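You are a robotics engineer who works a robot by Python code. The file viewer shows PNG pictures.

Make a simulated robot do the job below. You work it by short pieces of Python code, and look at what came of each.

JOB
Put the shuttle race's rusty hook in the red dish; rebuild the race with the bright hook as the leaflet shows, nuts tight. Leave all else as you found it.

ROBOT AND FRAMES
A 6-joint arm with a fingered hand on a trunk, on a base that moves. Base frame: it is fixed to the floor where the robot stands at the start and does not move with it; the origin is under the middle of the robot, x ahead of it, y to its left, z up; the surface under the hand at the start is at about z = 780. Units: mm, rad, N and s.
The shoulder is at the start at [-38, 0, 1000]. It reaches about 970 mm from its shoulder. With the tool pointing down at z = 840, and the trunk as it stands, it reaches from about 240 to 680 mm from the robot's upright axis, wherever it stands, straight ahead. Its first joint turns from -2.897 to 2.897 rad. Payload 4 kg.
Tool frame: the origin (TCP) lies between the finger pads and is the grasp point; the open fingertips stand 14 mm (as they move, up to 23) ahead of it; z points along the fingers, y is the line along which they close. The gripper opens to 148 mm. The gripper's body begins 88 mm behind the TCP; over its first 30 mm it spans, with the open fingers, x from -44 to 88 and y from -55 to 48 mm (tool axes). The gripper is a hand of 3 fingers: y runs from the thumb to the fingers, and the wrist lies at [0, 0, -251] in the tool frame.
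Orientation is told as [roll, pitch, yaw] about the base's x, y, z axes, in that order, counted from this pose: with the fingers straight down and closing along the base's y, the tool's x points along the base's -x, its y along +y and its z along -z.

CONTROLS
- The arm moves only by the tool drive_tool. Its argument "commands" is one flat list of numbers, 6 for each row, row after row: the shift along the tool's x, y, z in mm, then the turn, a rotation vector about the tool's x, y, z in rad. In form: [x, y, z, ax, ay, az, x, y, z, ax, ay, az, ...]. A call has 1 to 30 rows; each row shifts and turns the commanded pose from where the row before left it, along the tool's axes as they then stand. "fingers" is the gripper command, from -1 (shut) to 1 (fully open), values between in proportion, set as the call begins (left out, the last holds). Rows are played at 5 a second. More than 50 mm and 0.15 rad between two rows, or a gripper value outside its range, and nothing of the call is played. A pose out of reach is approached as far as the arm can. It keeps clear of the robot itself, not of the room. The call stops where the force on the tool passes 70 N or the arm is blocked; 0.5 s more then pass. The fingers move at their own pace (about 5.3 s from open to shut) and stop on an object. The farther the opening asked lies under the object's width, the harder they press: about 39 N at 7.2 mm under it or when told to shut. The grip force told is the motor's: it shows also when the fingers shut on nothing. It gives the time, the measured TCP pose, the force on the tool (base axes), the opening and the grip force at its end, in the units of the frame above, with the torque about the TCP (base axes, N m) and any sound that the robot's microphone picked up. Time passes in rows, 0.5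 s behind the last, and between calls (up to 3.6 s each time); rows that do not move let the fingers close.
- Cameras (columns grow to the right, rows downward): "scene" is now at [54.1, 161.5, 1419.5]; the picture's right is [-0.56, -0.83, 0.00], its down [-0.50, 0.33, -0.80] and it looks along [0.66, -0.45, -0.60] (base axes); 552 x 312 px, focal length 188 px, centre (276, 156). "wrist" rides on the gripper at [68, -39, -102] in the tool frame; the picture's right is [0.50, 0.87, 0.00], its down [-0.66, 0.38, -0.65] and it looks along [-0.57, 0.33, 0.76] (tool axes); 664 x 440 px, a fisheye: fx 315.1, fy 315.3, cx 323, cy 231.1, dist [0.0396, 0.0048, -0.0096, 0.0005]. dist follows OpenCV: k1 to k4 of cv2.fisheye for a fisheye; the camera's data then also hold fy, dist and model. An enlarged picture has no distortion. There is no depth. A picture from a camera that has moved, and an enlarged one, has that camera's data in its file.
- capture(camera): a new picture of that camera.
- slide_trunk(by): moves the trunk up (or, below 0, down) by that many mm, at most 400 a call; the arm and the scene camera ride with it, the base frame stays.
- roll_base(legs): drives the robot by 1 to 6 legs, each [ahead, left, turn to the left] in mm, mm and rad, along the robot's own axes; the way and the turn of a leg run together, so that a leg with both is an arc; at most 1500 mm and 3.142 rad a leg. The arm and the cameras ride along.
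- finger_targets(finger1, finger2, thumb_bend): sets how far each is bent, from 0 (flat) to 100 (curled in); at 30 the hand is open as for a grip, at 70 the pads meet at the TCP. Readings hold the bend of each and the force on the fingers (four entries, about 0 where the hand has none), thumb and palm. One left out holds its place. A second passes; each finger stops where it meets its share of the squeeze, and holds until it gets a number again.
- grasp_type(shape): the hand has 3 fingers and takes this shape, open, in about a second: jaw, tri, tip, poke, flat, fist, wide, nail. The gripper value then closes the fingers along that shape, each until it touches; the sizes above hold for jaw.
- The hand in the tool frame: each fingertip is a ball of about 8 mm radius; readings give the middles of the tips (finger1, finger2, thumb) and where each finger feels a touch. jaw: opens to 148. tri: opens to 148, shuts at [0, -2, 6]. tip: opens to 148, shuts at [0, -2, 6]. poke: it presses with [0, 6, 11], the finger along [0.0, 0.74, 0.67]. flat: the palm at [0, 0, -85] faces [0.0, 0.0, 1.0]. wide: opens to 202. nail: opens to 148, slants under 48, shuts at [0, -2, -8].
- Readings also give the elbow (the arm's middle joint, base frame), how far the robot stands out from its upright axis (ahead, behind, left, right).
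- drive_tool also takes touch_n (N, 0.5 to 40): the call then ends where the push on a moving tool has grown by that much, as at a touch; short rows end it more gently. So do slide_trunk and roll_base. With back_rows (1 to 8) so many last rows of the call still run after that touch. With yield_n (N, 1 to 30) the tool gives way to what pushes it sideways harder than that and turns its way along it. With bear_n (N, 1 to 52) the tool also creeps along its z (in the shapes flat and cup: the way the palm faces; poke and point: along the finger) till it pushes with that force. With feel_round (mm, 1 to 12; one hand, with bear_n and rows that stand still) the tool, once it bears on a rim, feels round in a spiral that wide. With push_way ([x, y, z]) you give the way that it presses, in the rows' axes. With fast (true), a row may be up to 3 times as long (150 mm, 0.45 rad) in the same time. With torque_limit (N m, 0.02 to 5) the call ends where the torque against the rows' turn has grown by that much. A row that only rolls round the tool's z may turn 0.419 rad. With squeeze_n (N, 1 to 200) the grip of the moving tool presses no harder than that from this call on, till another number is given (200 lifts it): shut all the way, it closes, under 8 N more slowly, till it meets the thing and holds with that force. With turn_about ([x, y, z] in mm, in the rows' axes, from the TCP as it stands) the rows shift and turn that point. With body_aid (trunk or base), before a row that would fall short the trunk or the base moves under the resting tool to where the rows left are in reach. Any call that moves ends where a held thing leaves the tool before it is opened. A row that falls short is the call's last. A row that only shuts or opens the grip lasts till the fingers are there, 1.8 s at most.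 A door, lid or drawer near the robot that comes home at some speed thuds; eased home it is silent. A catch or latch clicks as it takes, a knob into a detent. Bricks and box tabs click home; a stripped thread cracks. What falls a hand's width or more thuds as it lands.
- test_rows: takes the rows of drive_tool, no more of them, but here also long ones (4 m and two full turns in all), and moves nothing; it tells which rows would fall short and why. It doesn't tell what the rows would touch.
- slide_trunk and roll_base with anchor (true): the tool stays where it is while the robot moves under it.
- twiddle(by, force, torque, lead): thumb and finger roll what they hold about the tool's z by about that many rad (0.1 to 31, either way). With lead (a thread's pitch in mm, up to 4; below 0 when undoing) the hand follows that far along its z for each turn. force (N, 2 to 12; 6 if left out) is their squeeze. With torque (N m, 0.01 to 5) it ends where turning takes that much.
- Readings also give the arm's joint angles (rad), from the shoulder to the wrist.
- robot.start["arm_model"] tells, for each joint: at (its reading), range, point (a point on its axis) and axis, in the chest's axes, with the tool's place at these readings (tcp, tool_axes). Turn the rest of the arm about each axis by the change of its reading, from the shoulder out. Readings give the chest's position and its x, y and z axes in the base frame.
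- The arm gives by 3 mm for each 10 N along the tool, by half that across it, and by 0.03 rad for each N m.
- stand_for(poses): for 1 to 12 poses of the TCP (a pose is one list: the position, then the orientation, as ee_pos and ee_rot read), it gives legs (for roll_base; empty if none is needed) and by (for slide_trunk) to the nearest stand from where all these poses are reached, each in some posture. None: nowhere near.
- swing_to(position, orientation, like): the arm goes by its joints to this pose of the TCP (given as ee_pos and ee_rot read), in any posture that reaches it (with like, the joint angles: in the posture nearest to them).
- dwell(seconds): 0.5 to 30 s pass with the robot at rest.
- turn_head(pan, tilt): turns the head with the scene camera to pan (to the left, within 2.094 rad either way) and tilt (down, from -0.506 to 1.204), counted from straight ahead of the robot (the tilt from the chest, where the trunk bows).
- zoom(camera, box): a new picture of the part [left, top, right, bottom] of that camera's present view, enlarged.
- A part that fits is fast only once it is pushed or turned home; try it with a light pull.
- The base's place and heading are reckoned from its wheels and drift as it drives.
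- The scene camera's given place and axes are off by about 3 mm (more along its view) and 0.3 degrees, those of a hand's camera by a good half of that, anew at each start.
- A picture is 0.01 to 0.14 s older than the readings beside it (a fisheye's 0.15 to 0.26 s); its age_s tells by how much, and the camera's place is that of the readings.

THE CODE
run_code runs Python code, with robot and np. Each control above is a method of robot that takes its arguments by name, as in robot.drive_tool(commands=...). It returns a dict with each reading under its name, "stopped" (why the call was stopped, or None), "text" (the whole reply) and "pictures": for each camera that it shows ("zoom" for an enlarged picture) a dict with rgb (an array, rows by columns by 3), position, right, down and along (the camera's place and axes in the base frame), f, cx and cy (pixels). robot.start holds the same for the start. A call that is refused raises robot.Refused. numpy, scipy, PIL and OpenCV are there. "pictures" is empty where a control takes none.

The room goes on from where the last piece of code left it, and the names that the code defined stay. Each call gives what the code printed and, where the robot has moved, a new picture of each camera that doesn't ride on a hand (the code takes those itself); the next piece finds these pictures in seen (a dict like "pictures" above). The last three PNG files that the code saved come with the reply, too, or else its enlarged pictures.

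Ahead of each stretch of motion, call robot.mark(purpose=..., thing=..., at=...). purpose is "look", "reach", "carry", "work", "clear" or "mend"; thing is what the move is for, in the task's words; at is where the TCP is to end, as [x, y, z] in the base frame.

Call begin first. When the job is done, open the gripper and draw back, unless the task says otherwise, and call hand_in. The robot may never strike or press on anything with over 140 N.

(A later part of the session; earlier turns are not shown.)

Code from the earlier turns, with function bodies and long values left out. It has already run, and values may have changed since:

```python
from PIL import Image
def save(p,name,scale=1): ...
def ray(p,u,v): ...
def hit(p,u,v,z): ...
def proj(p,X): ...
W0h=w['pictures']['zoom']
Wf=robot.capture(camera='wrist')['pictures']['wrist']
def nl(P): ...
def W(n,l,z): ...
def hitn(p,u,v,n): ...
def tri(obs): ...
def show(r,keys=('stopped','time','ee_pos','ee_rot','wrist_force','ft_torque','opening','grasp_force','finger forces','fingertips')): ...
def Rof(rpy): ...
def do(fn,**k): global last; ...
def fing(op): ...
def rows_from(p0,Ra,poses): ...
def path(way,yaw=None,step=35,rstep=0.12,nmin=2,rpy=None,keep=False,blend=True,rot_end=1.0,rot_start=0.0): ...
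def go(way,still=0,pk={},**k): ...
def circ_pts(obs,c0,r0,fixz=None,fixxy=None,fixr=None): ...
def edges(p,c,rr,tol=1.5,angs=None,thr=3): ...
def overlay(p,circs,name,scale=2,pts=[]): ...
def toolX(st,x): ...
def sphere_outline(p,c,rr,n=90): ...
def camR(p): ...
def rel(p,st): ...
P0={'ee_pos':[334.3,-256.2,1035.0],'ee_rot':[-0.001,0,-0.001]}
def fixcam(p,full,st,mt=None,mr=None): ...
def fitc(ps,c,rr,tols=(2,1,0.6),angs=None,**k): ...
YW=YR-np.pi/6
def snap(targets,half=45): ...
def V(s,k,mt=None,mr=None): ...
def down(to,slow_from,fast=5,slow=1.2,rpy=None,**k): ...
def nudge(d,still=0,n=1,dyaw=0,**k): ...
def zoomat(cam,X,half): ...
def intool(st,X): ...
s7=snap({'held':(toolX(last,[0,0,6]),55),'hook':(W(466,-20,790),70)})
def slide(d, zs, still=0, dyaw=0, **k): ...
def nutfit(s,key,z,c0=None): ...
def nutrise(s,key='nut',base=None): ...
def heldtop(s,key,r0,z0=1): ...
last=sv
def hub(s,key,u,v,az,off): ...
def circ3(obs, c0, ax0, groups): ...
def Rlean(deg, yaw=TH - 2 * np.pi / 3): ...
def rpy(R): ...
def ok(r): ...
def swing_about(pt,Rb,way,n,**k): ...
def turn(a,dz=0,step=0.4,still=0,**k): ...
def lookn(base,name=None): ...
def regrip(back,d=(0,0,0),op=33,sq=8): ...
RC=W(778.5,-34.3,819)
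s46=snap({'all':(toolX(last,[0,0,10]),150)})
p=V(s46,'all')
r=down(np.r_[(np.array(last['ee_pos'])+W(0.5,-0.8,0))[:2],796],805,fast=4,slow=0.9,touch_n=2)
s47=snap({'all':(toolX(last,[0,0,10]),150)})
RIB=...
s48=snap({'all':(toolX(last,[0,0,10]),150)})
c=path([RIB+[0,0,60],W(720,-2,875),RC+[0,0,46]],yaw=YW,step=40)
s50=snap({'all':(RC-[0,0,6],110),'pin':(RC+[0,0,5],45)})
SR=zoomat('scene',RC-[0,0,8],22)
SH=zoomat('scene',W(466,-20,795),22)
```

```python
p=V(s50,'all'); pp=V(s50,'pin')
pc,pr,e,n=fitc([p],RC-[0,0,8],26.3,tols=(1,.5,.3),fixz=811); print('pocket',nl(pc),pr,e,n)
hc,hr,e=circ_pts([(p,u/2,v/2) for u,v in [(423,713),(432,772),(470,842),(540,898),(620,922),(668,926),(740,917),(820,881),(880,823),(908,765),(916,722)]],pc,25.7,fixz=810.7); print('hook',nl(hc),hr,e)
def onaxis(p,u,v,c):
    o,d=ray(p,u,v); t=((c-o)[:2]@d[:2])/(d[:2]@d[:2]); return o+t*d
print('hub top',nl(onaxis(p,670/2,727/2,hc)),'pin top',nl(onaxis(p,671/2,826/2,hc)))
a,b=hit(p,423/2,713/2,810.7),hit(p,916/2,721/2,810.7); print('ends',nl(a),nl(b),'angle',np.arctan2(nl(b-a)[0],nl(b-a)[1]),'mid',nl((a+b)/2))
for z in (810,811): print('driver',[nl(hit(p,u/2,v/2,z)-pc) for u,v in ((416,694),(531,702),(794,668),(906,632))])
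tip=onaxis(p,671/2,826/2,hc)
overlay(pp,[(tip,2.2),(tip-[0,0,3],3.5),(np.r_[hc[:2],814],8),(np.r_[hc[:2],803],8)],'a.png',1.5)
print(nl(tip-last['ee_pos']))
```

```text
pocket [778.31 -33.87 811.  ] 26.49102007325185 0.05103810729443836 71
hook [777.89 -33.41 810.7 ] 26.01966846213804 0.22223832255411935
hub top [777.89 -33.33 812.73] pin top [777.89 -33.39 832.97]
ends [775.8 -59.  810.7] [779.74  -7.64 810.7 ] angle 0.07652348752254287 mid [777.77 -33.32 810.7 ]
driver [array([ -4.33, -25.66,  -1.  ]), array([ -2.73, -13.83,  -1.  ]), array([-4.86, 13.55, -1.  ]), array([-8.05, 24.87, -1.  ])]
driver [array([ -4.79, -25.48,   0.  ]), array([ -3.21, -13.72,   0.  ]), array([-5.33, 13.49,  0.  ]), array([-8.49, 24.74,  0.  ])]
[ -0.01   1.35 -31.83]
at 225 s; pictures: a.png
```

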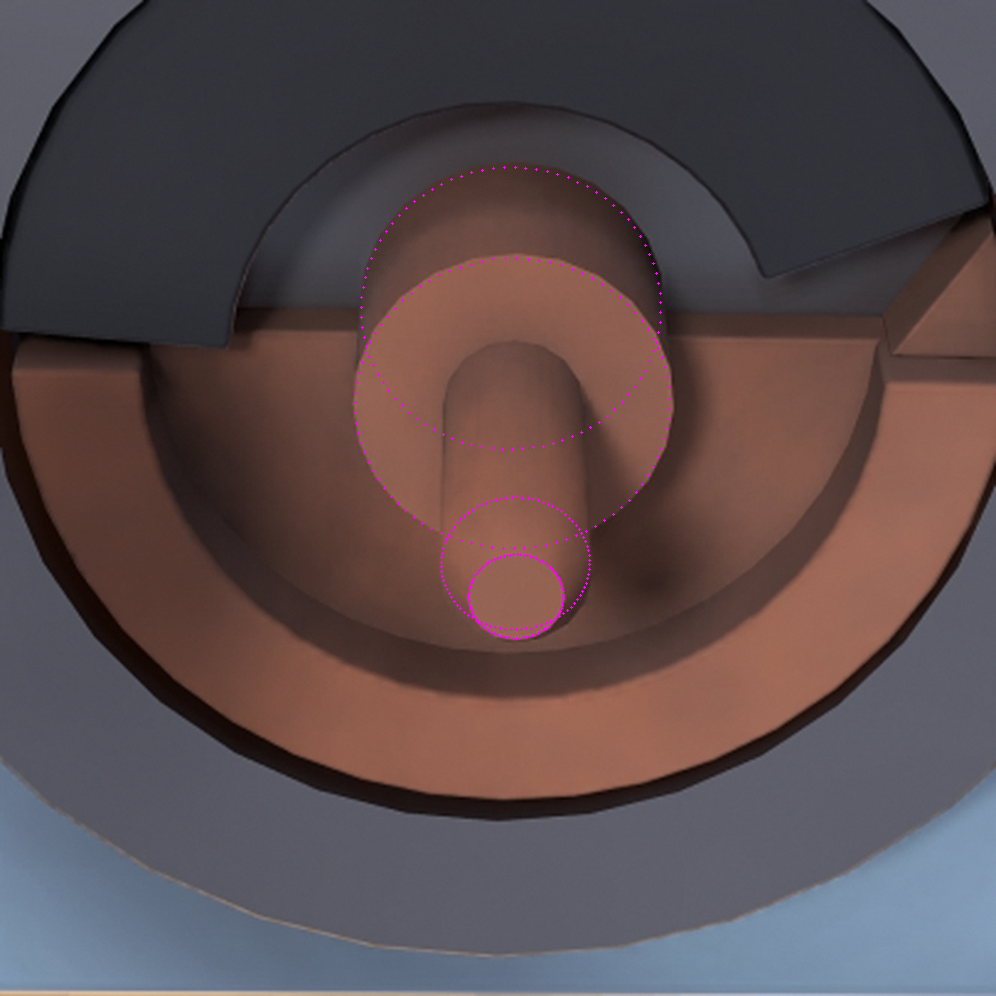

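```python
ok(slide([0.0,1.1],[-4,-7,-8,-7,-5,-3],fingers=fing(20)))
def pinfit(s,key,z,c0):
    p=V(s,key); c,rr,e,n=fitc([p],np.r_[c0[:2],z],2.2,tols=(1.0,.7,.5),fixz=z); return c,rr,e,n
s51=snap({'all':(RC-[0,0,6],120),'pin':(RC+[0,0,10],45)})
pc,pr,e,n=fitc([V(s51,'all')],RC-[0,0,8],26.5,tols=(1.5,.7,.4),fixz=811,angs=np.r_[145:216:3,20:75:3,-75:-20:3]); print('pocket',nl(pc),pr,e,n,nl(pc-last['ee_pos']))
overlay(V(s51,'pin'),[(toolX(last,[0,0,-2.3]),2.2)],'b.png',1)
r=do('drive_tool',commands=[0.]*6*4,fingers=-1,squeeze_n=7); show(r)
s52=snap({'all':(RC-[0,0,6],120),'pin':(RC+[0,0,10],45)}); save(s52['all'],'a.png',1.5); save(zoomat('scene',RC,22),'c.png',2)
```

```text
stopped: None; time: 226.5; ee_pos: [709.3, -320.8, 831.0]; ee_rot: [-0.003, 0.002, -0.965]; wrist_force: [0.2, 0.0, 0.0]; ft_torque: [-0.01, -0.03, 0.0]; opening: 20.2; grasp_force: 0.2; finger forces: [0.1, 0.1, 0.1, 0.0, 0.0, 0.0]; fingertips: [[16.1, 8.8, 6.1], [-15.0, 7.8, 6.8], [0.5, -17.4, 5.8]] | nl [777.73 -34.04 831.  ]
    joints allow a turn about the tool's z of [4.014, -1.92]
pocket [778.32 -34.93 811.  ] 26.620895724233197 0.0329598962061084 57 [  0.6   -0.89 -20.  ]
stopped: None; time: 228.2; ee_pos: [709.5, -320.9, 830.8]; ee_rot: [-0.003, 0.002, -0.965]; wrist_force: [0.4, 0.1, 1.0]; ft_torque: [0.03, 0.0, 0.0]; opening: 3.6; grasp_force: 7.3; finger forces: [6.5, 6.0, 0.0, 0.1, 6.5, 0.0]; fingertips: [[8.5, 3.9, 6.1], [-8.0, 3.5, 6.1], [-0.8, -9.3, 5.1]] | nl [777.95 -34.06 830.8 ]
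    mean force [0.13, -0.16, 0.12]
    touch [[2.7, 0.6, 6.1], [-3.2, 1.3, 6.0], [-0.5, -4.7, 6.1]]
    joints allow a turn about the tool's z of [4.014, -1.92]
at 228 s; pictures: scene, b.png, a.png, c.png
```

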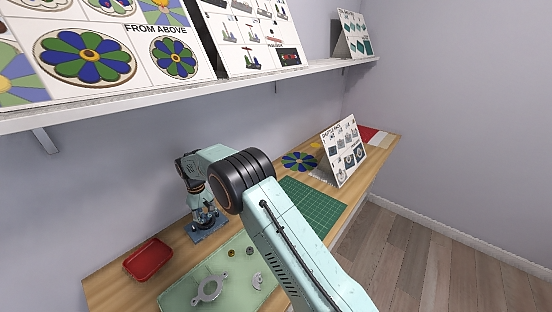

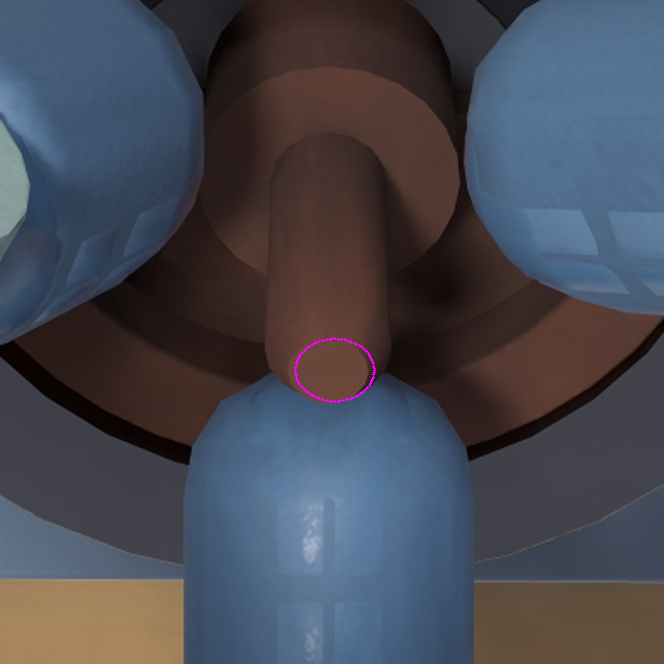

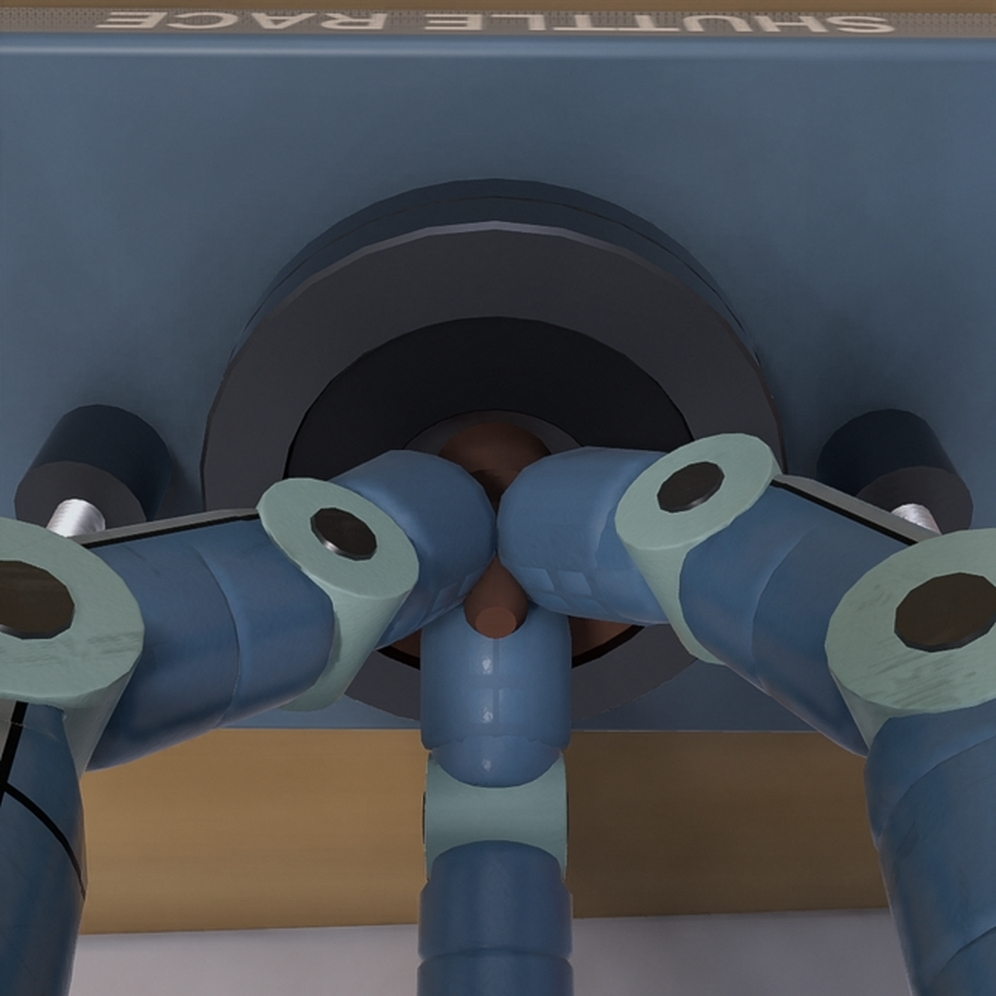

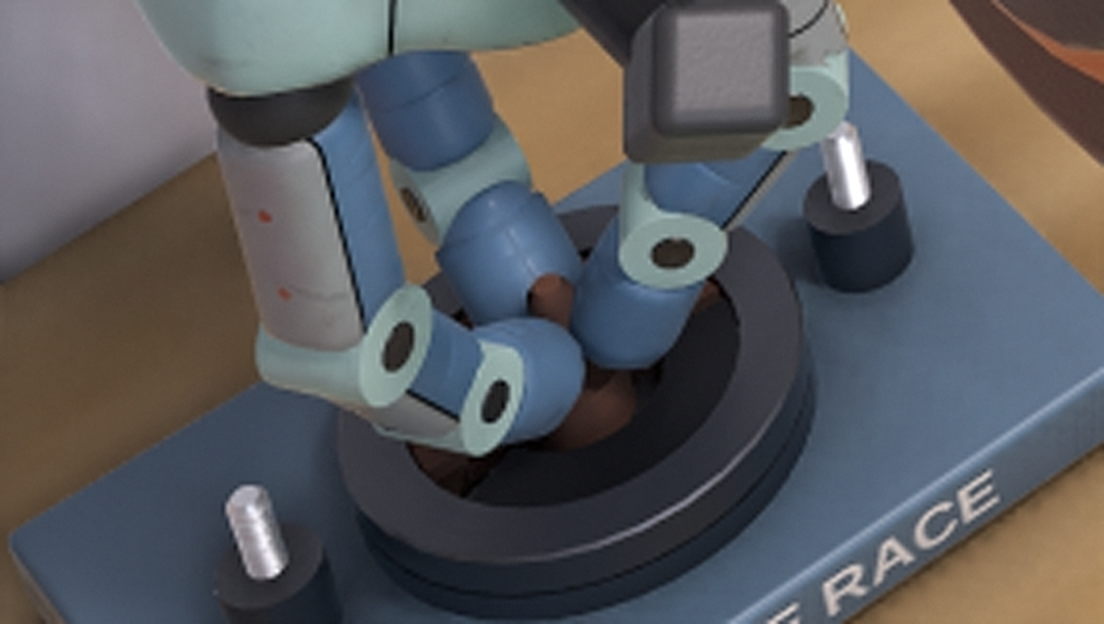

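```python
DISH=W(785,160,812)
robot.mark(purpose='carry',thing='rusty hook',at=DISH.tolist())
ok(slide([0,0],[1.5,2,2.5,3,4,5,6,6,6,4],touch_n=6))
s53=snap({'all':(RC+[0,0,10],120),'held':(toolX(last,[0,0,15]),70),'dish':(DISH-[0,0,20],90)}); save(s53['all'],'a.png',1.5); save(zoomat('scene',RC+[0,0,25],26),'b.png',2)
SD=zoomat('scene',W(790,165,790),50); save(SD,'c.png',2)
```

```text
stopped: None; time: 230.7; ee_pos: [711.6, -320.0, 871.7]; ee_rot: [-0.003, 0.0, -0.965]; wrist_force: [0.0, 0.5, -0.4]; ft_torque: [-0.02, -0.01, 0.0]; opening: 3.6; grasp_force: 7.2; finger forces: [6.5, 6.0, 0.1, 0.0, 6.3, 0.0]; fingertips: [[8.5, 3.9, 6.1], [-8.0, 3.5, 6.1], [-0.8, -9.3, 5.1]] | nl [779.57 -32.45 871.7 ]
    touch [[2.4, 1.0, 5.8], [-2.8, 1.6, 6.5], [0.3, -3.9, 6.1]]
    joints allow a turn about the tool's z of [4.014, -1.92]
at 231 s; pictures: scene, a.png, b.png, c.png
```

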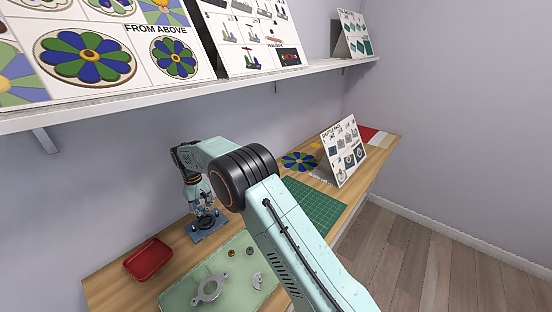

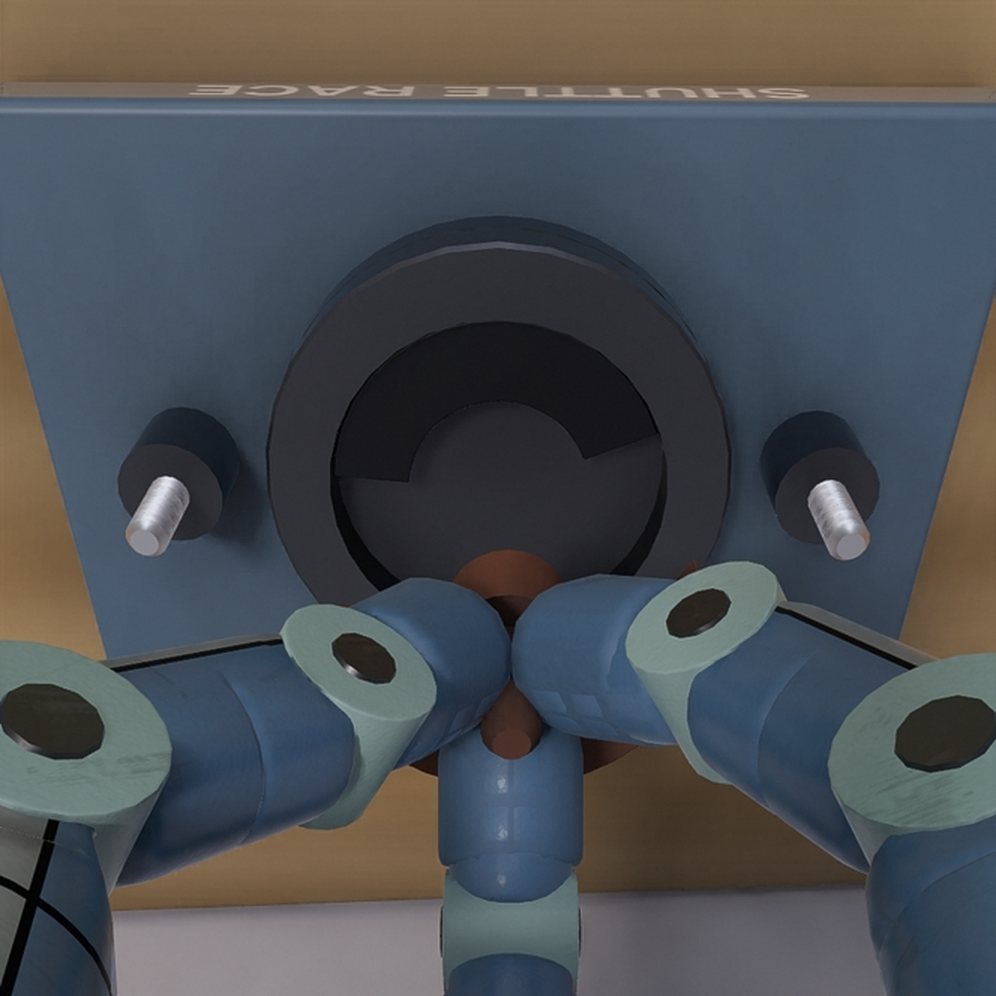

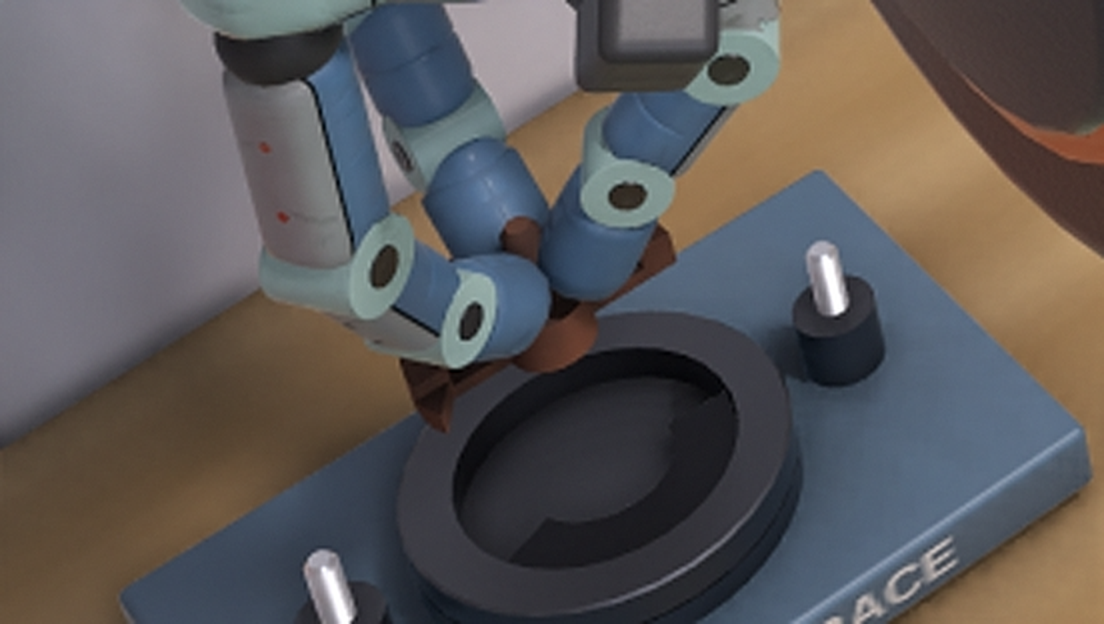

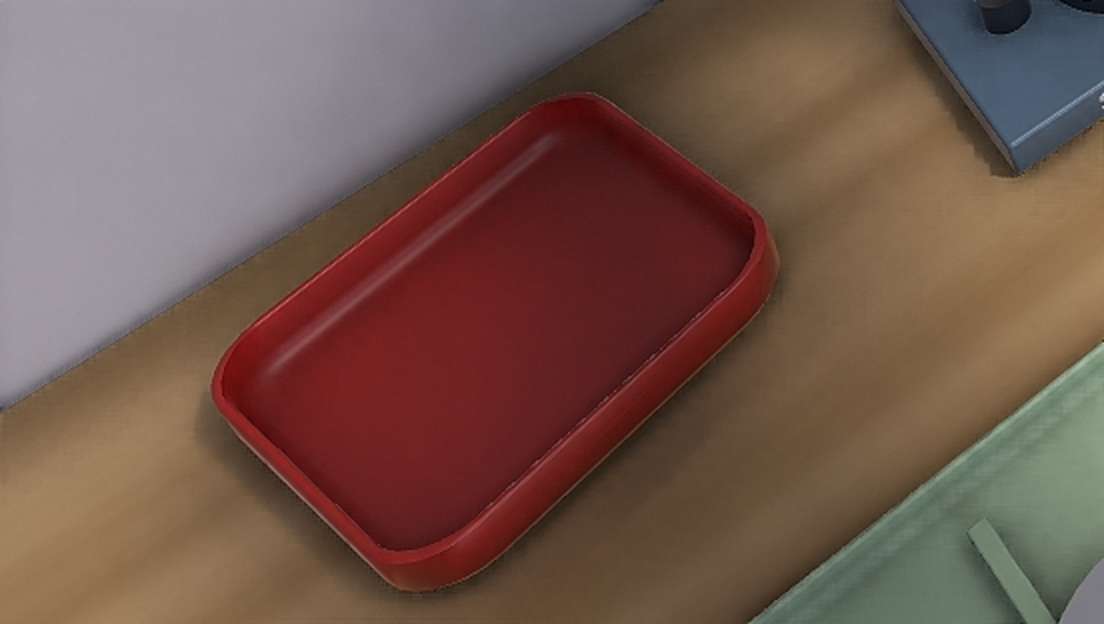

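```python
cs=[nl(hit(SD,u/2,v/2,801)) for u,v in ((575,93),(768,225),(400,563),(211,385))]; print(cs,np.mean(cs,0))
p=V(s53,'all')
pk,pr,e,n=fitc([p],RC-[0,0,8],26.5,tols=(2,1,.4),fixz=811,angs=np.arange(80,281,3)); print('pocket',nl(pk),pr,e,n)
for z in (828,829,830): print(z,[nl(hit(p,u/1.5,v/1.5,z)-pk) for u,v in ((146,542),(849,546))])
m=np.mean(cs,0); DISH=W(m[0]-9,m[1]-5,811)
c=path([W(780,40,873),W(*nl(DISH)[:2],862),DISH+[0,0,22]],yaw=YW,step=28); print(robot.test_rows(commands=c)['text'])
ok(do('drive_tool',commands=c))
s54=snap({'all':(toolX(last,[0,0,30]),170)}); save(s54['full'],'a.png',1.5); save(zoomat('scene',DISH,45),'b.png',2)
```

```text
[array([855.2 , 130.06, 801.  ]), array([758.09, 109.21, 801.  ]), array([736.09, 221.04, 801.  ]), array([833.77, 240.09, 801.  ])] [795.79 175.1  801.  ]
pocket [778.28 -34.61 811.  ] 26.568000670173262 0.06113121168150926 67
828 [array([ -3.84, -51.26,  17.  ]), array([ 2.81, 51.3 , 17.  ])]
829 [array([ -4.33, -50.87,  18.  ]), array([ 2.27, 51.  , 18.  ])]
830 [array([ -4.82, -50.47,  19.  ]), array([ 1.73, 50.7 , 19.  ])]
every row is in reach
fingertips at the last pose, as now bent (base frame): [[791.0, -126.0, 826.0], [800.0, -139.0, 826.0], [785.0, -140.0, 827.0]]
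stopped: None; time: 233.3; ee_pos: [792.1, -133.8, 832.7]; ee_rot: [-0.003, 0.002, -0.965]; wrist_force: [-0.3, 0.6, -1.0]; ft_torque: [0.04, -0.01, -0.01]; opening: 3.6; grasp_force: 6.8; finger forces: [6.6, 6.0, 0.1, 0.0, 6.4, 0.0]; fingertips: [[8.5, 3.9, 6.1], [-8.0, 3.5, 6.1], [-0.8, -9.3, 5.1]] | nl [785.05 170.34 832.7 ]
    touch [[2.9, 1.2, 5.8], [-2.1, 2.0, 5.5], [-0.3, -3.7, 6.6]]
    joints allow a turn about the tool's z of [3.665, -2.269]
at 233 s; pictures: scene, a.png, b.png
```

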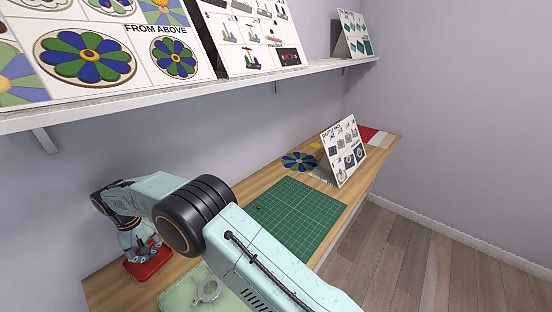

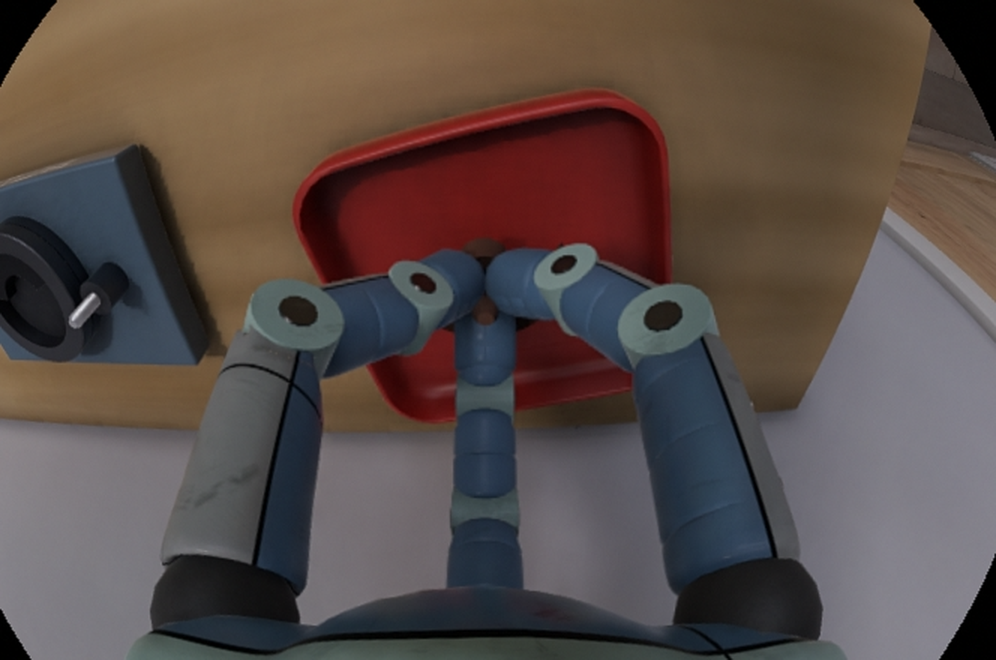

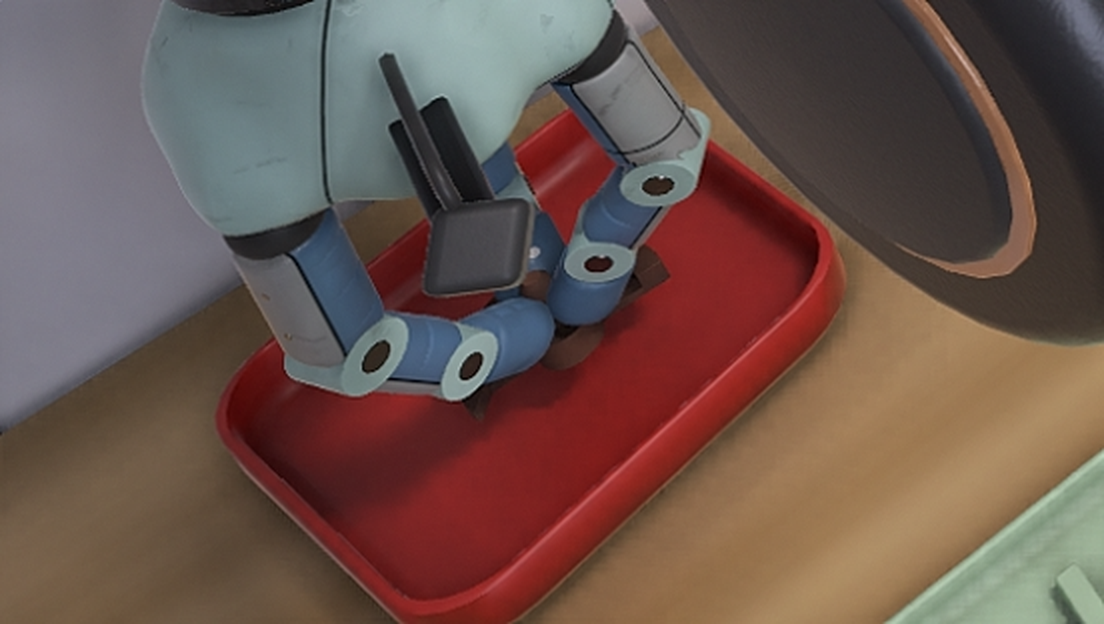

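```python
r=down(np.r_[last['ee_pos'][:2],805],818,fast=5,slow=1.0,touch_n=1.8); show(r)
if r['stopped']:
    robot.mark(purpose='clear',thing='rusty hook',at=(np.array(last['ee_pos'])+[0,0,35]).tolist())
    ok(do('drive_tool',commands=[0.]*6,fingers=fing(20)))
save(zoomat('scene',DISH,40),'b.png',2)
a,b=hit(SH,635/2,148/2,791.7),hit(SH,591/2,588/2,791.7); d=nl(b-a); azH=np.arctan2(d[1],d[0]); print(nl((a+b)/2),np.linalg.norm(d),np.degrees(azH))
q=fixcam(W0h,Wf,P0); a,b=hit(q,321/2,570/2,791.7),hit(q,954/2,707/2,791.7); d=nl(b-a); print(nl((a+b)/2),np.linalg.norm(d),np.degrees(np.arctan2(d[1],d[0])))
print('scene bias', nl(hit(SR,(392+731)/2/2,343/2,811)))
save(s7['hook'],'a.png') if 'hook' in s7 else None
```

```text
stopped: stopped in row 14: the force on the tool changed by as much as was asked; the commanded pose now lies on the row's line, as far along as the tool got; time: 236.5; ee_pos: [792.2, -135.6, 811.6]; ee_rot: [-0.002, 0.0, -0.965]; wrist_force: [0.1, 1.5, 0.0]; ft_torque: [0.04, 0.03, -0.03]; opening: 4.0; grasp_force: 6.2; finger forces: [6.7, 6.3, 0.0, 0.1, 7.2, 0.0]; fingertips: [[8.5, 3.9, 6.1], [-8.0, 3.5, 6.1], [-0.8, -9.3, 5.1]] | nl [785.82 168.7  811.6 ]
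    touch [[4.3, 1.7, 6.2], [-3.2, 1.3, 6.0], [0.3, -4.4, 5.3]]
    joints allow a turn about the tool's z of [3.665, -2.269]
    stopped in row 14 the force on the tool changed by as much as was asked; the commanded pose now lies on the row's line, as far along as the tool got
stopped: None; time: 237.5; ee_pos: [792.1, -135.6, 811.5]; ee_rot: [-0.003, 0.0, -0.965]; wrist_force: [0.3, -0.2, 0.1]; ft_torque: [0.01, -0.03, -0.04]; opening: 19.6; grasp_force: 0.0; finger forces: [0.0, 0.0, 0.0, 0.1, 0.0, 0.0]; fingertips: [[15.1, 8.3, 5.7], [-16.4, 9.6, 5.9], [0.4, -17.8, 6.7]] | nl [785.72 168.66 811.5 ]
    mean force [0.19, 0.08, 0.26]
    joints allow a turn about the tool's z of [3.665, -2.269]
[457.54 -21.85 791.7 ] 50.268707264186936 128.42714127687321
[461.41 -22.14 791.7 ] 50.581838363713764 128.46019950382438
scene bias [772.   -31.66 811.  ]
at 238 s; pictures: scene, b.png, a.png
```

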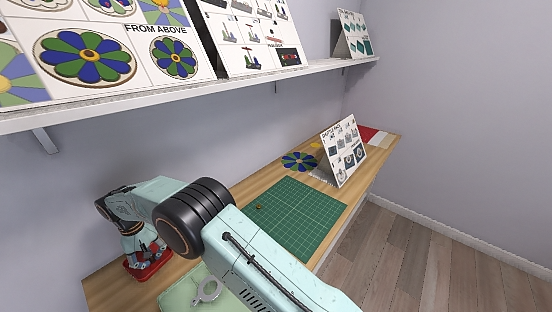

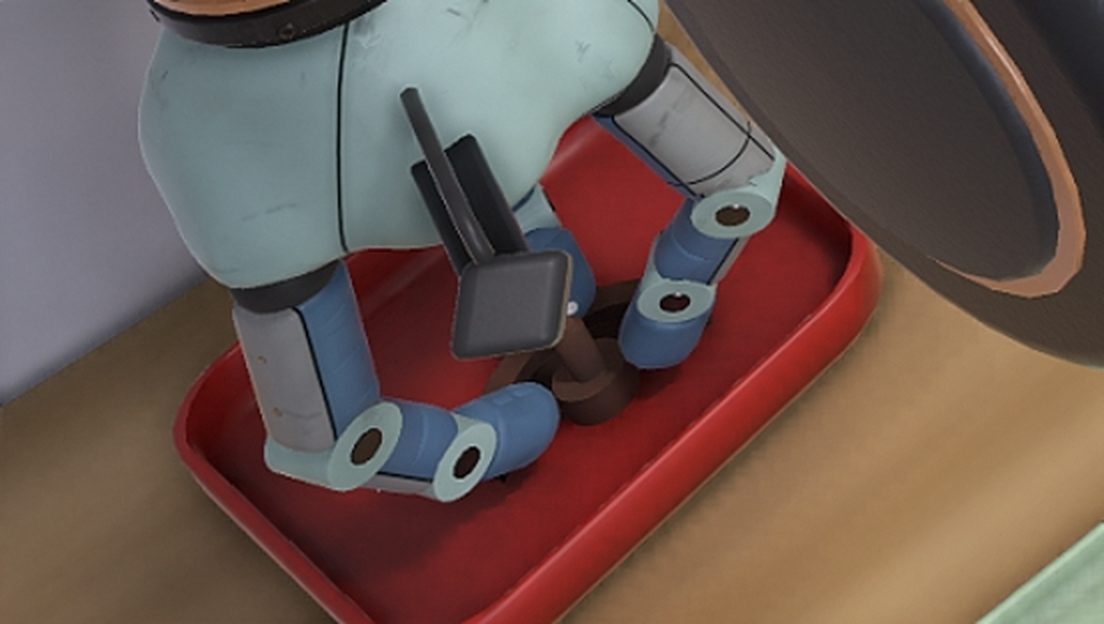

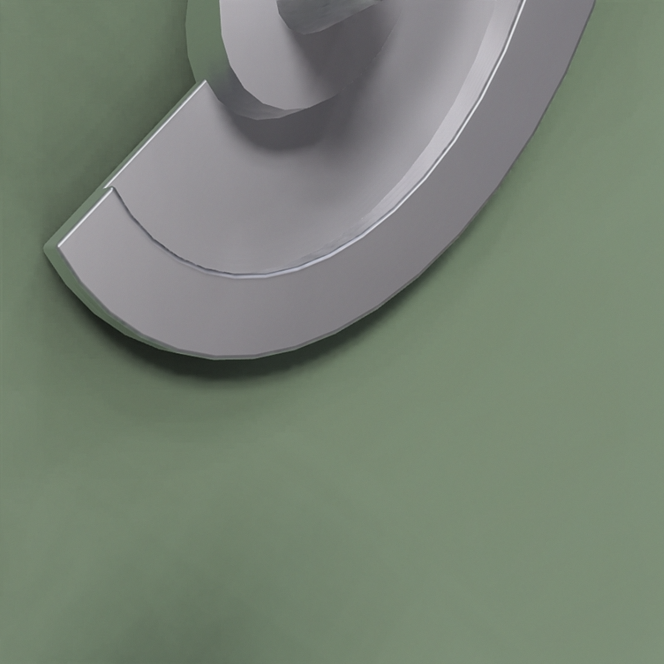

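```python
YH=YW-2.094; YP=YH+np.radians(42.4); HK=W(463,-23,784)
robot.mark(purpose='reach',thing='bright hook',at=(HK+[0,0,28]).tolist())
p=np.array(last['ee_pos'])
c=path([p+[0,0,62],W(490,-6,872),HK+[0,0,60]],yaw=YP,step=42,rot_start=0.12); print(robot.test_rows(commands=c)['text'])
ok(do('drive_tool',commands=c+[0.]*6,fingers=fing(24)))
s55=snap({'all':(HK+[0,0,10],75)})
overlay(V(s55,'all'),[(HK+[0,0,7.7],25.7),(HK+[0,0,11],8),(HK+[0,0,30],2.2)],'a.png',1.5); save(zoomat('scene',DISH,45),'b.png',1.5)
```

```text
every row is in reach
fingertips at the last pose, as now bent (base frame): [[439.0, -189.0, 836.0], [418.0, -212.0, 836.0], [409.0, -182.0, 836.0]]
stopped: None; time: 240.9; ee_pos: [422.9, -194.8, 843.3]; ee_rot: [-0.001, 0.006, -2.306]; wrist_force: [-0.7, 0.0, 0.1]; ft_torque: [-0.02, -0.02, 0.0]; opening: 23.4; grasp_force: 0.1; finger forces: [0.1, 0.0, 0.0, 0.0, 0.1, 0.1]; fingertips: [[16.7, 10.0, 5.9], [-16.9, 10.5, 6.6], [0.8, -20.2, 5.3]] | nl [465.01 -23.58 843.3 ]
    joints allow a turn about the tool's z of [2.793, -3.142]
at 241 s; pictures: scene, a.png, b.png
```

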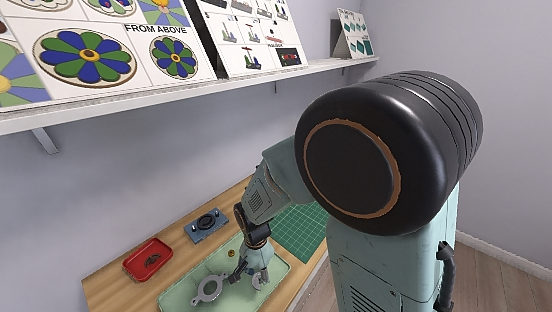

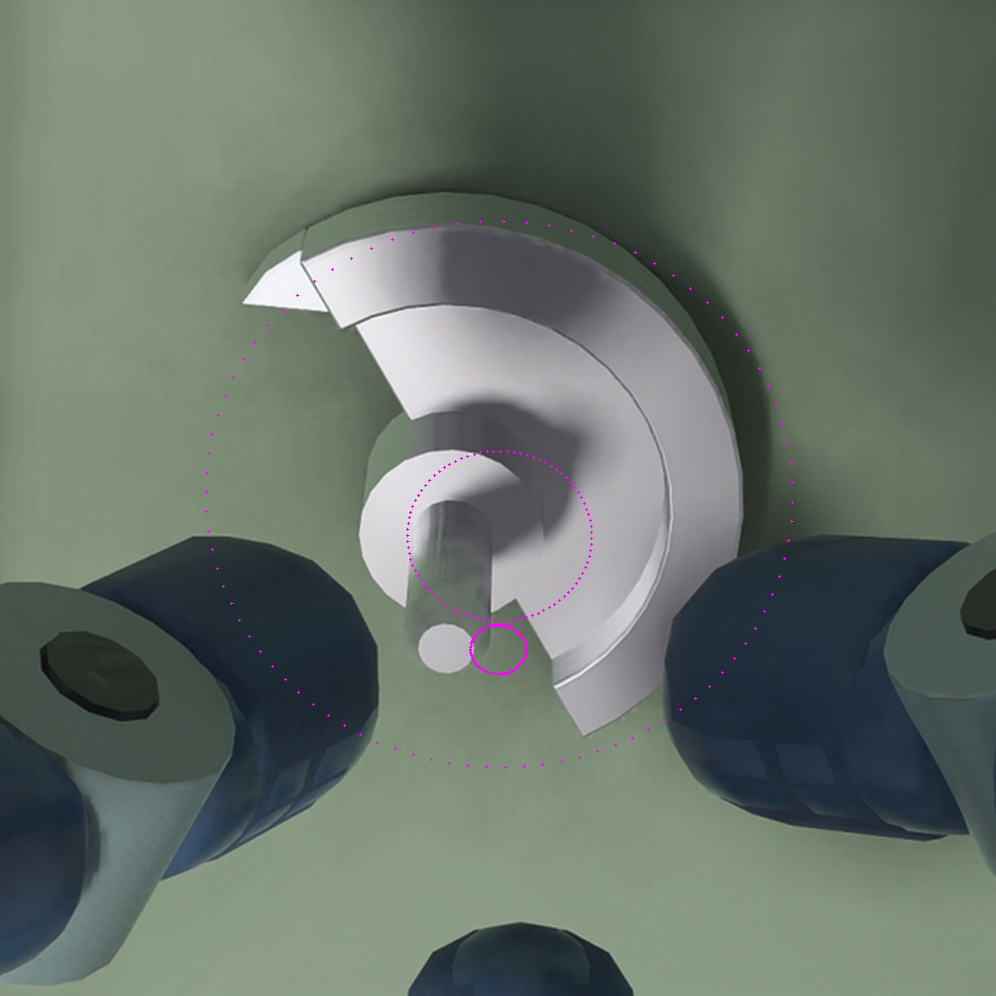

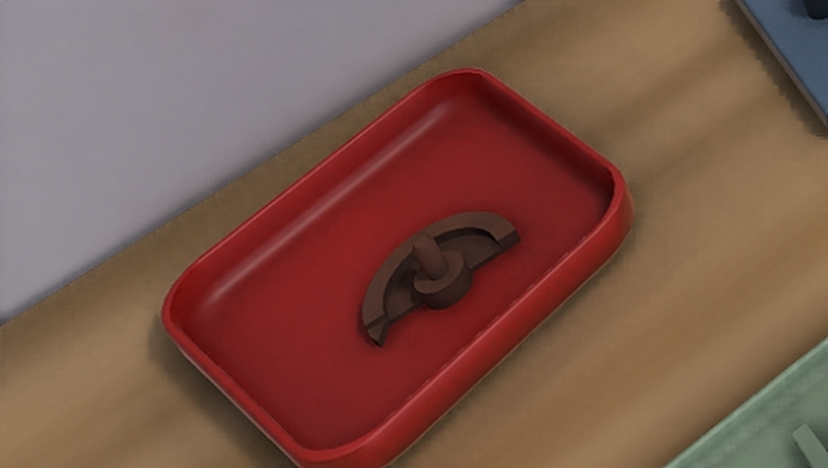

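```python
p=V(s55,'all')
a,b=hit(p,583/1.5,736/1.5,791.7),hit(p,302/1.5,262/1.5,791.7); d=nl(b-a); print(nl((a+b)/2),np.linalg.norm(d),np.degrees(np.arctan2(d[1],d[0])))
azH=np.arctan2(d[1],d[0])
hc,hr,e,n=fitc([p],(a+b)/2,25.6,tols=(.7,.4),fixz=791.7,angs=np.arange(-10,125,3)); print(nl(hc),hr,e,n)
h2,hr2,e,n=fitc([p],(a+b)/2,19,tols=(.7,.4),fixz=791.7,angs=np.arange(-45,125,3)); print(nl(h2),hr2,e,n)
tip=hit(p,446/1.5,648/1.5,814); print('tip',nl(tip),nl(onaxis(p,446/1.5,648/1.5,(a+b)/2)))
bk=nl(hit(p,242/1.5,303/1.5,789)-(a+b)/2); print('beak',np.hypot(*bk[:2]),np.degrees(np.arctan2(bk[1],bk[0])-azH))
HK=np.r_[((a+b)/2)[:2],784]
d=nl(HK-last['ee_pos'])
ok(slide([d[0],d[1]],[-3,-6,-8,-7,-4.5,-2.7],fingers=fing(18)))
s56=snap({'all':(toolX(last,[0,0,12]),75)})
p=V(s56,'all'); h2,hr2,e,n=fitc([p],HK+[0,0,7.7],hr2,tols=(2,1,.4),fixz=791.7,angs=np.arange(45,125,2),fixr=hr2); print(nl(h2),hr2,e,n,nl(h2-last['ee_pos']))
overlay(p,[(h2,hr2),(toolX(last,[0,0,-2.2]),2.2)],'a.png',1.5)
```

```text
[459.07 -23.44 791.7 ] 50.5409651620352 127.57965787485502
[459.23 -23.3  791.7 ] 25.098703677692434 0.04267033440512158 36
[458.85 -23.89 791.7 ] 19.225624902412694 0.05361751237397172 57
tip [458.88 -23.49 814.  ] [458.88 -23.46 814.05]
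beak 25.015556986904954 15.944954418584885
stopped: None; time: 242.3; ee_pos: [416.8, -191.5, 811.8]; ee_rot: [-0.001, 0.004, -2.306]; wrist_force: [0.0, -0.2, 0.6]; ft_torque: [0.01, 0.01, 0.02]; opening: 17.7; grasp_force: 0.0; finger forces: [0.1, 0.0, 0.0, 0.0, 0.1, 0.0]; fingertips: [[15.1, 8.5, 6.2], [-14.5, 8.9, 5.9], [-0.3, -16.0, 5.6]] | nl [458.12 -22.78 811.8 ]
    joints allow a turn about the tool's z of [2.793, -3.142]
[460.69 -22.1  791.7 ] 19.225624902412694 0.0777880035263756 35 [  2.57   0.69 -20.1 ]
at 242 s; pictures: scene, a.png
```

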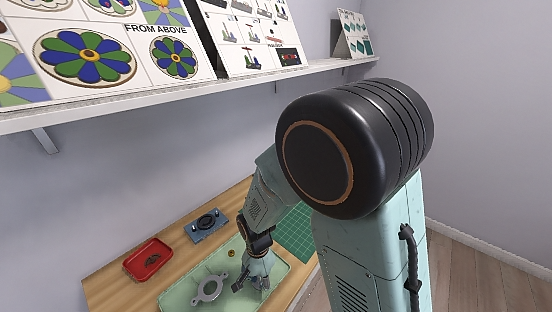

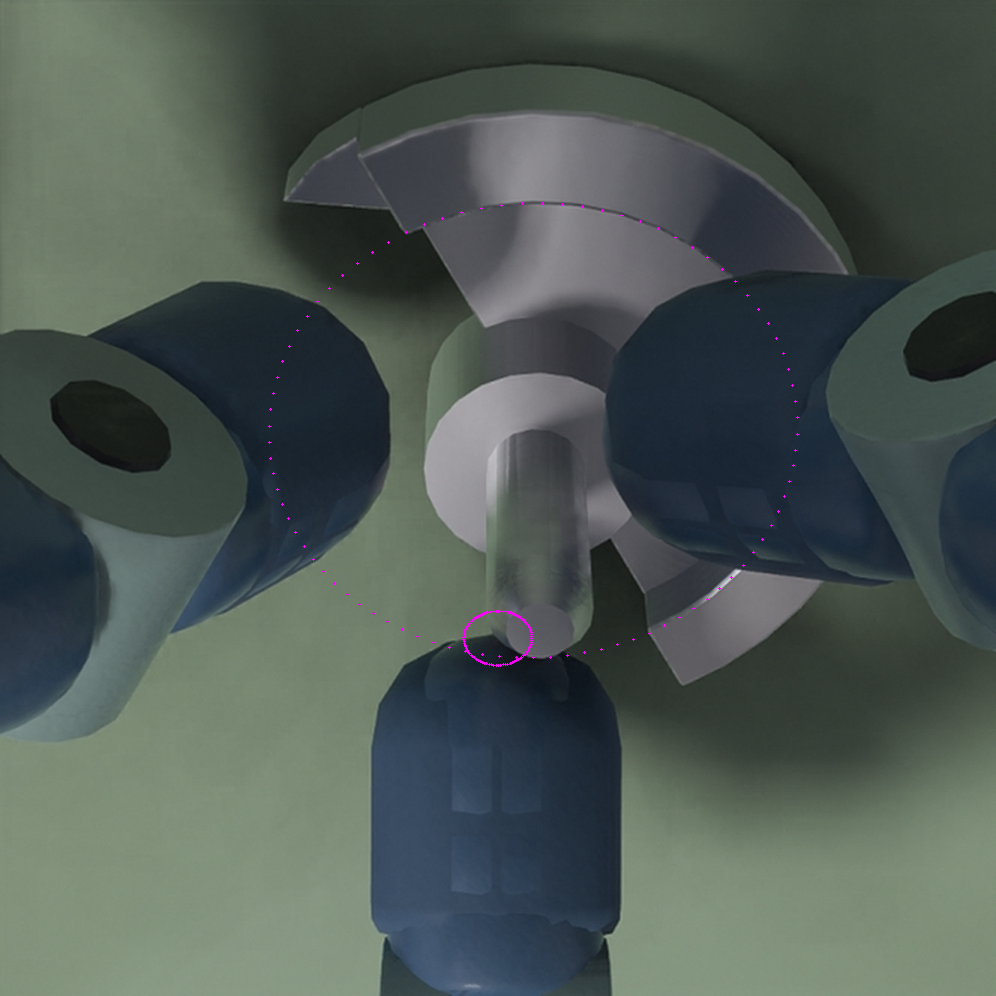

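```python
ok(nudge([2.3,0.6,0]))
s57=snap({'all':(toolX(last,[0,0,12]),75)})
p=V(s57,'all'); h2,_,e,n=fitc([p],np.r_[last['ee_pos'][:2],791.7],19.22,tols=(2,1,.4),fixz=791.7,angs=np.arange(45,125,2),fixr=19.22); d=nl(h2-last['ee_pos']); print(d,e,n)
if np.hypot(*d[:2])<1.3:
    ok(do('drive_tool',commands=[0.]*6*4,fingers=-1,squeeze_n=7))
s58=snap({'all':(toolX(last,[0,0,12]),75)})
Image.fromarray(np.hstack([s57['all']['rgb'],s58['all']['rgb']])).save('a.png')
```

```text
stopped: None; time: 242.7; ee_pos: [418.1, -192.0, 811.3]; ee_rot: [-0.002, 0.003, -2.306]; wrist_force: [-0.5, 0.1, -0.3]; ft_torque: [-0.01, 0.0, -0.01]; opening: 17.7; grasp_force: 0.0; finger forces: [0.0, 0.0, 0.0, 0.0, 0.0, 0.0]; fingertips: [[15.1, 8.5, 6.2], [-14.5, 8.9, 5.9], [-0.3, -16.0, 5.6]] | nl [459.51 -22.76 811.3 ]
    joints allow a turn about the tool's z of [2.793, -3.142]
[  2.44  -0.61 -19.6 ] 0.0714386771253217 32
at 243 s; pictures: scene, a.png
```

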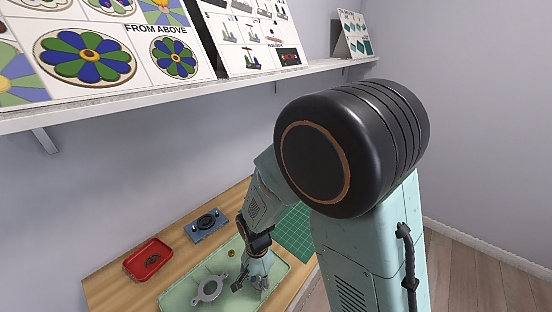

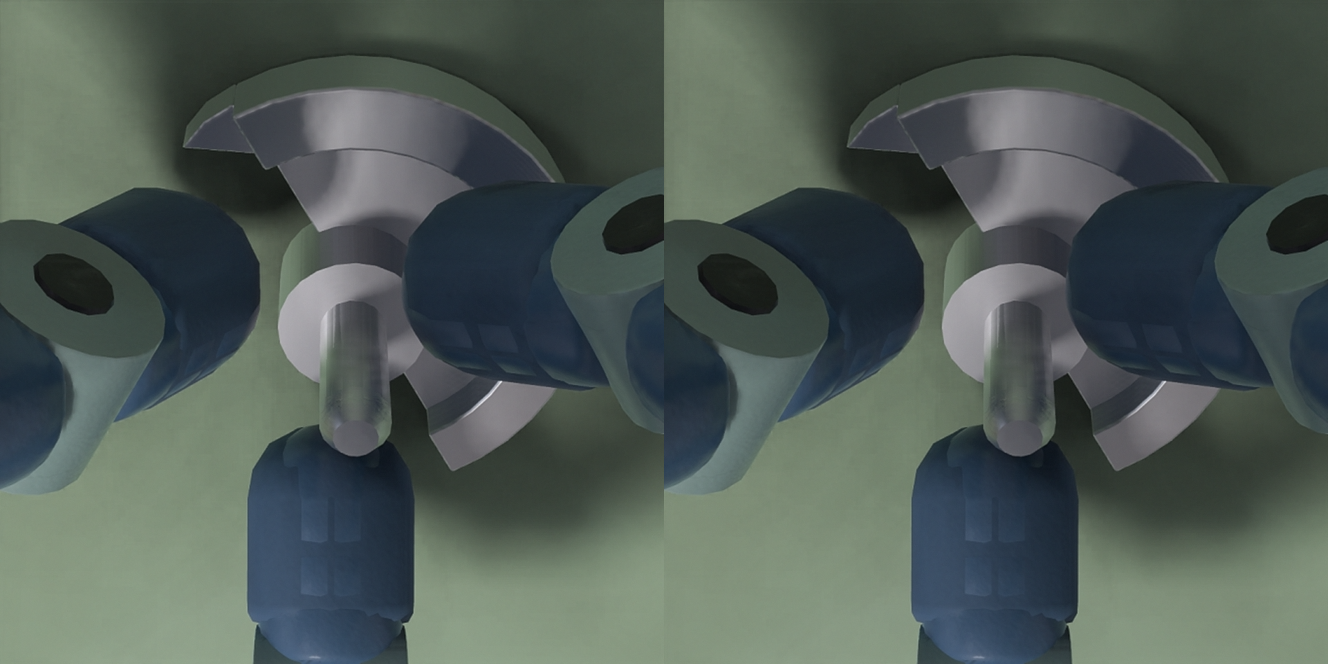

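```python
ok(do('dwell',seconds=0.5))
s57=snap({'all':(toolX(last,[0,0,12]),75)})
p=V(s57,'all'); h2,_,e,n=fitc([p],np.r_[last['ee_pos'][:2],791.7],19.22,tols=(2.5,1,.4),fixz=791.7,angs=np.arange(45,125,2),fixr=19.22); d=nl(h2-last['ee_pos']); print(d,e,n)
save(s57['all'],'a.png')
```

```text
stopped: None; time: 243.2; ee_pos: [418.0, -191.9, 811.5]; ee_rot: [0.0, 0.003, -2.306]; wrist_force: [1.1, -0.5, -0.3]; ft_torque: [0.01, 0.0, -0.01]; opening: 17.7; grasp_force: 0.1; finger forces: [0.0, 0.0, 0.0, 0.0, 0.1, 0.0]; fingertips: [[15.1, 8.5, 6.2], [-14.5, 8.9, 5.9], [-0.3, -16.0, 5.6]] | nl [459.38 -22.71 811.5 ]
    mean force [0.24, -0.11, 0.3]
[  0.63  -0.97 -19.8 ] 0.06623320510360742 33
at 243 s; pictures: scene, a.png
```

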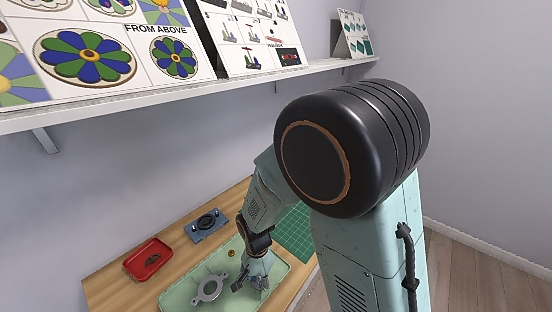

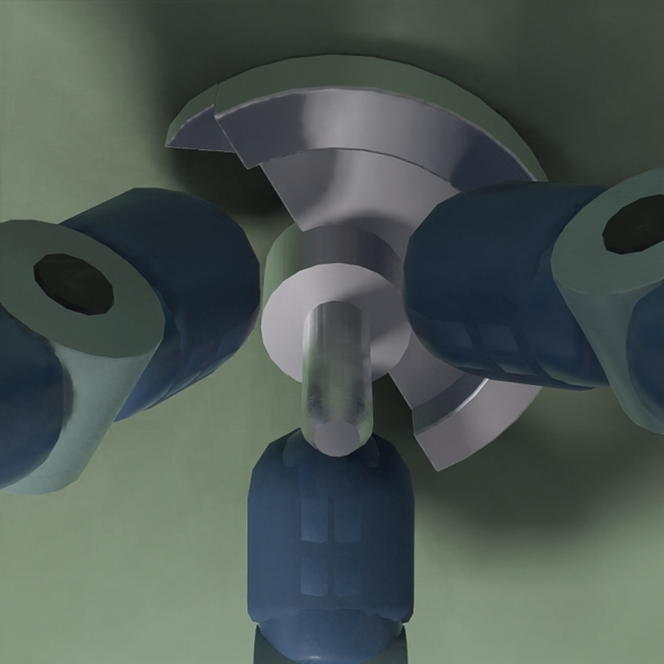

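```python
ok(nudge([0.3,-0.5,0.2],still=3,fingers=-1,squeeze_n=7))
s58=snap({'all':(toolX(last,[0,0,12]),75)})
robot.mark(purpose='carry',thing='bright hook',at=(RC+[0,0,12]).tolist())
ok(slide([0,0],[2,4,6,8,8],still=1))
s59=snap({'all':(toolX(last,[0,0,12]),75)})
Image.fromarray(np.hstack([s58['all']['rgb'],s59['all']['rgb']])).resize((1992,996),Image.LANCZOS).save('a.png')
```

```text
stopped: None; time: 245.0; ee_pos: [419.0, -193.1, 811.1]; ee_rot: [0.0, 0.003, -2.306]; wrist_force: [-1.3, -0.1, 0.4]; ft_torque: [0.0, 0.02, 0.0]; opening: 3.7; grasp_force: 6.5; finger forces: [6.1, 6.6, 0.0, 0.1, 5.9, 0.1]; fingertips: [[6.5, 4.2, 5.9], [-9.1, 4.8, 5.8], [-0.1, -9.4, 4.5]] | nl [460.76 -23.45 811.1 ]
    mean force [0.05, -0.27, 0.09]
    touch [[1.6, 2.1, 6.6], [-4.3, 0.9, 6.7], [-0.6, -3.2, 6.1]]
    joints allow a turn about the tool's z of [2.793, -3.142]
stopped: None; time: 246.5; ee_pos: [418.3, -193.5, 840.1]; ee_rot: [0.0, 0.003, -2.306]; wrist_force: [0.0, -0.4, -0.9]; ft_torque: [-0.03, -0.01, -0.01]; opening: 3.7; grasp_force: 7.2; finger forces: [6.0, 6.7, 0.0, 0.0, 6.0, 0.0]; fingertips: [[6.5, 4.2, 5.9], [-9.1, 4.8, 5.8], [-0.1, -9.4, 4.5]] | nl [460.26 -24.08 840.1 ]
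    touch [[2.0, 1.8, 6.8], [-3.7, 2.7, 5.7], [-1.5, -2.9, 6.0]]
    joints allow a turn about the tool's z of [2.793, -3.142]
at 247 s; pictures: scene, a.png
```

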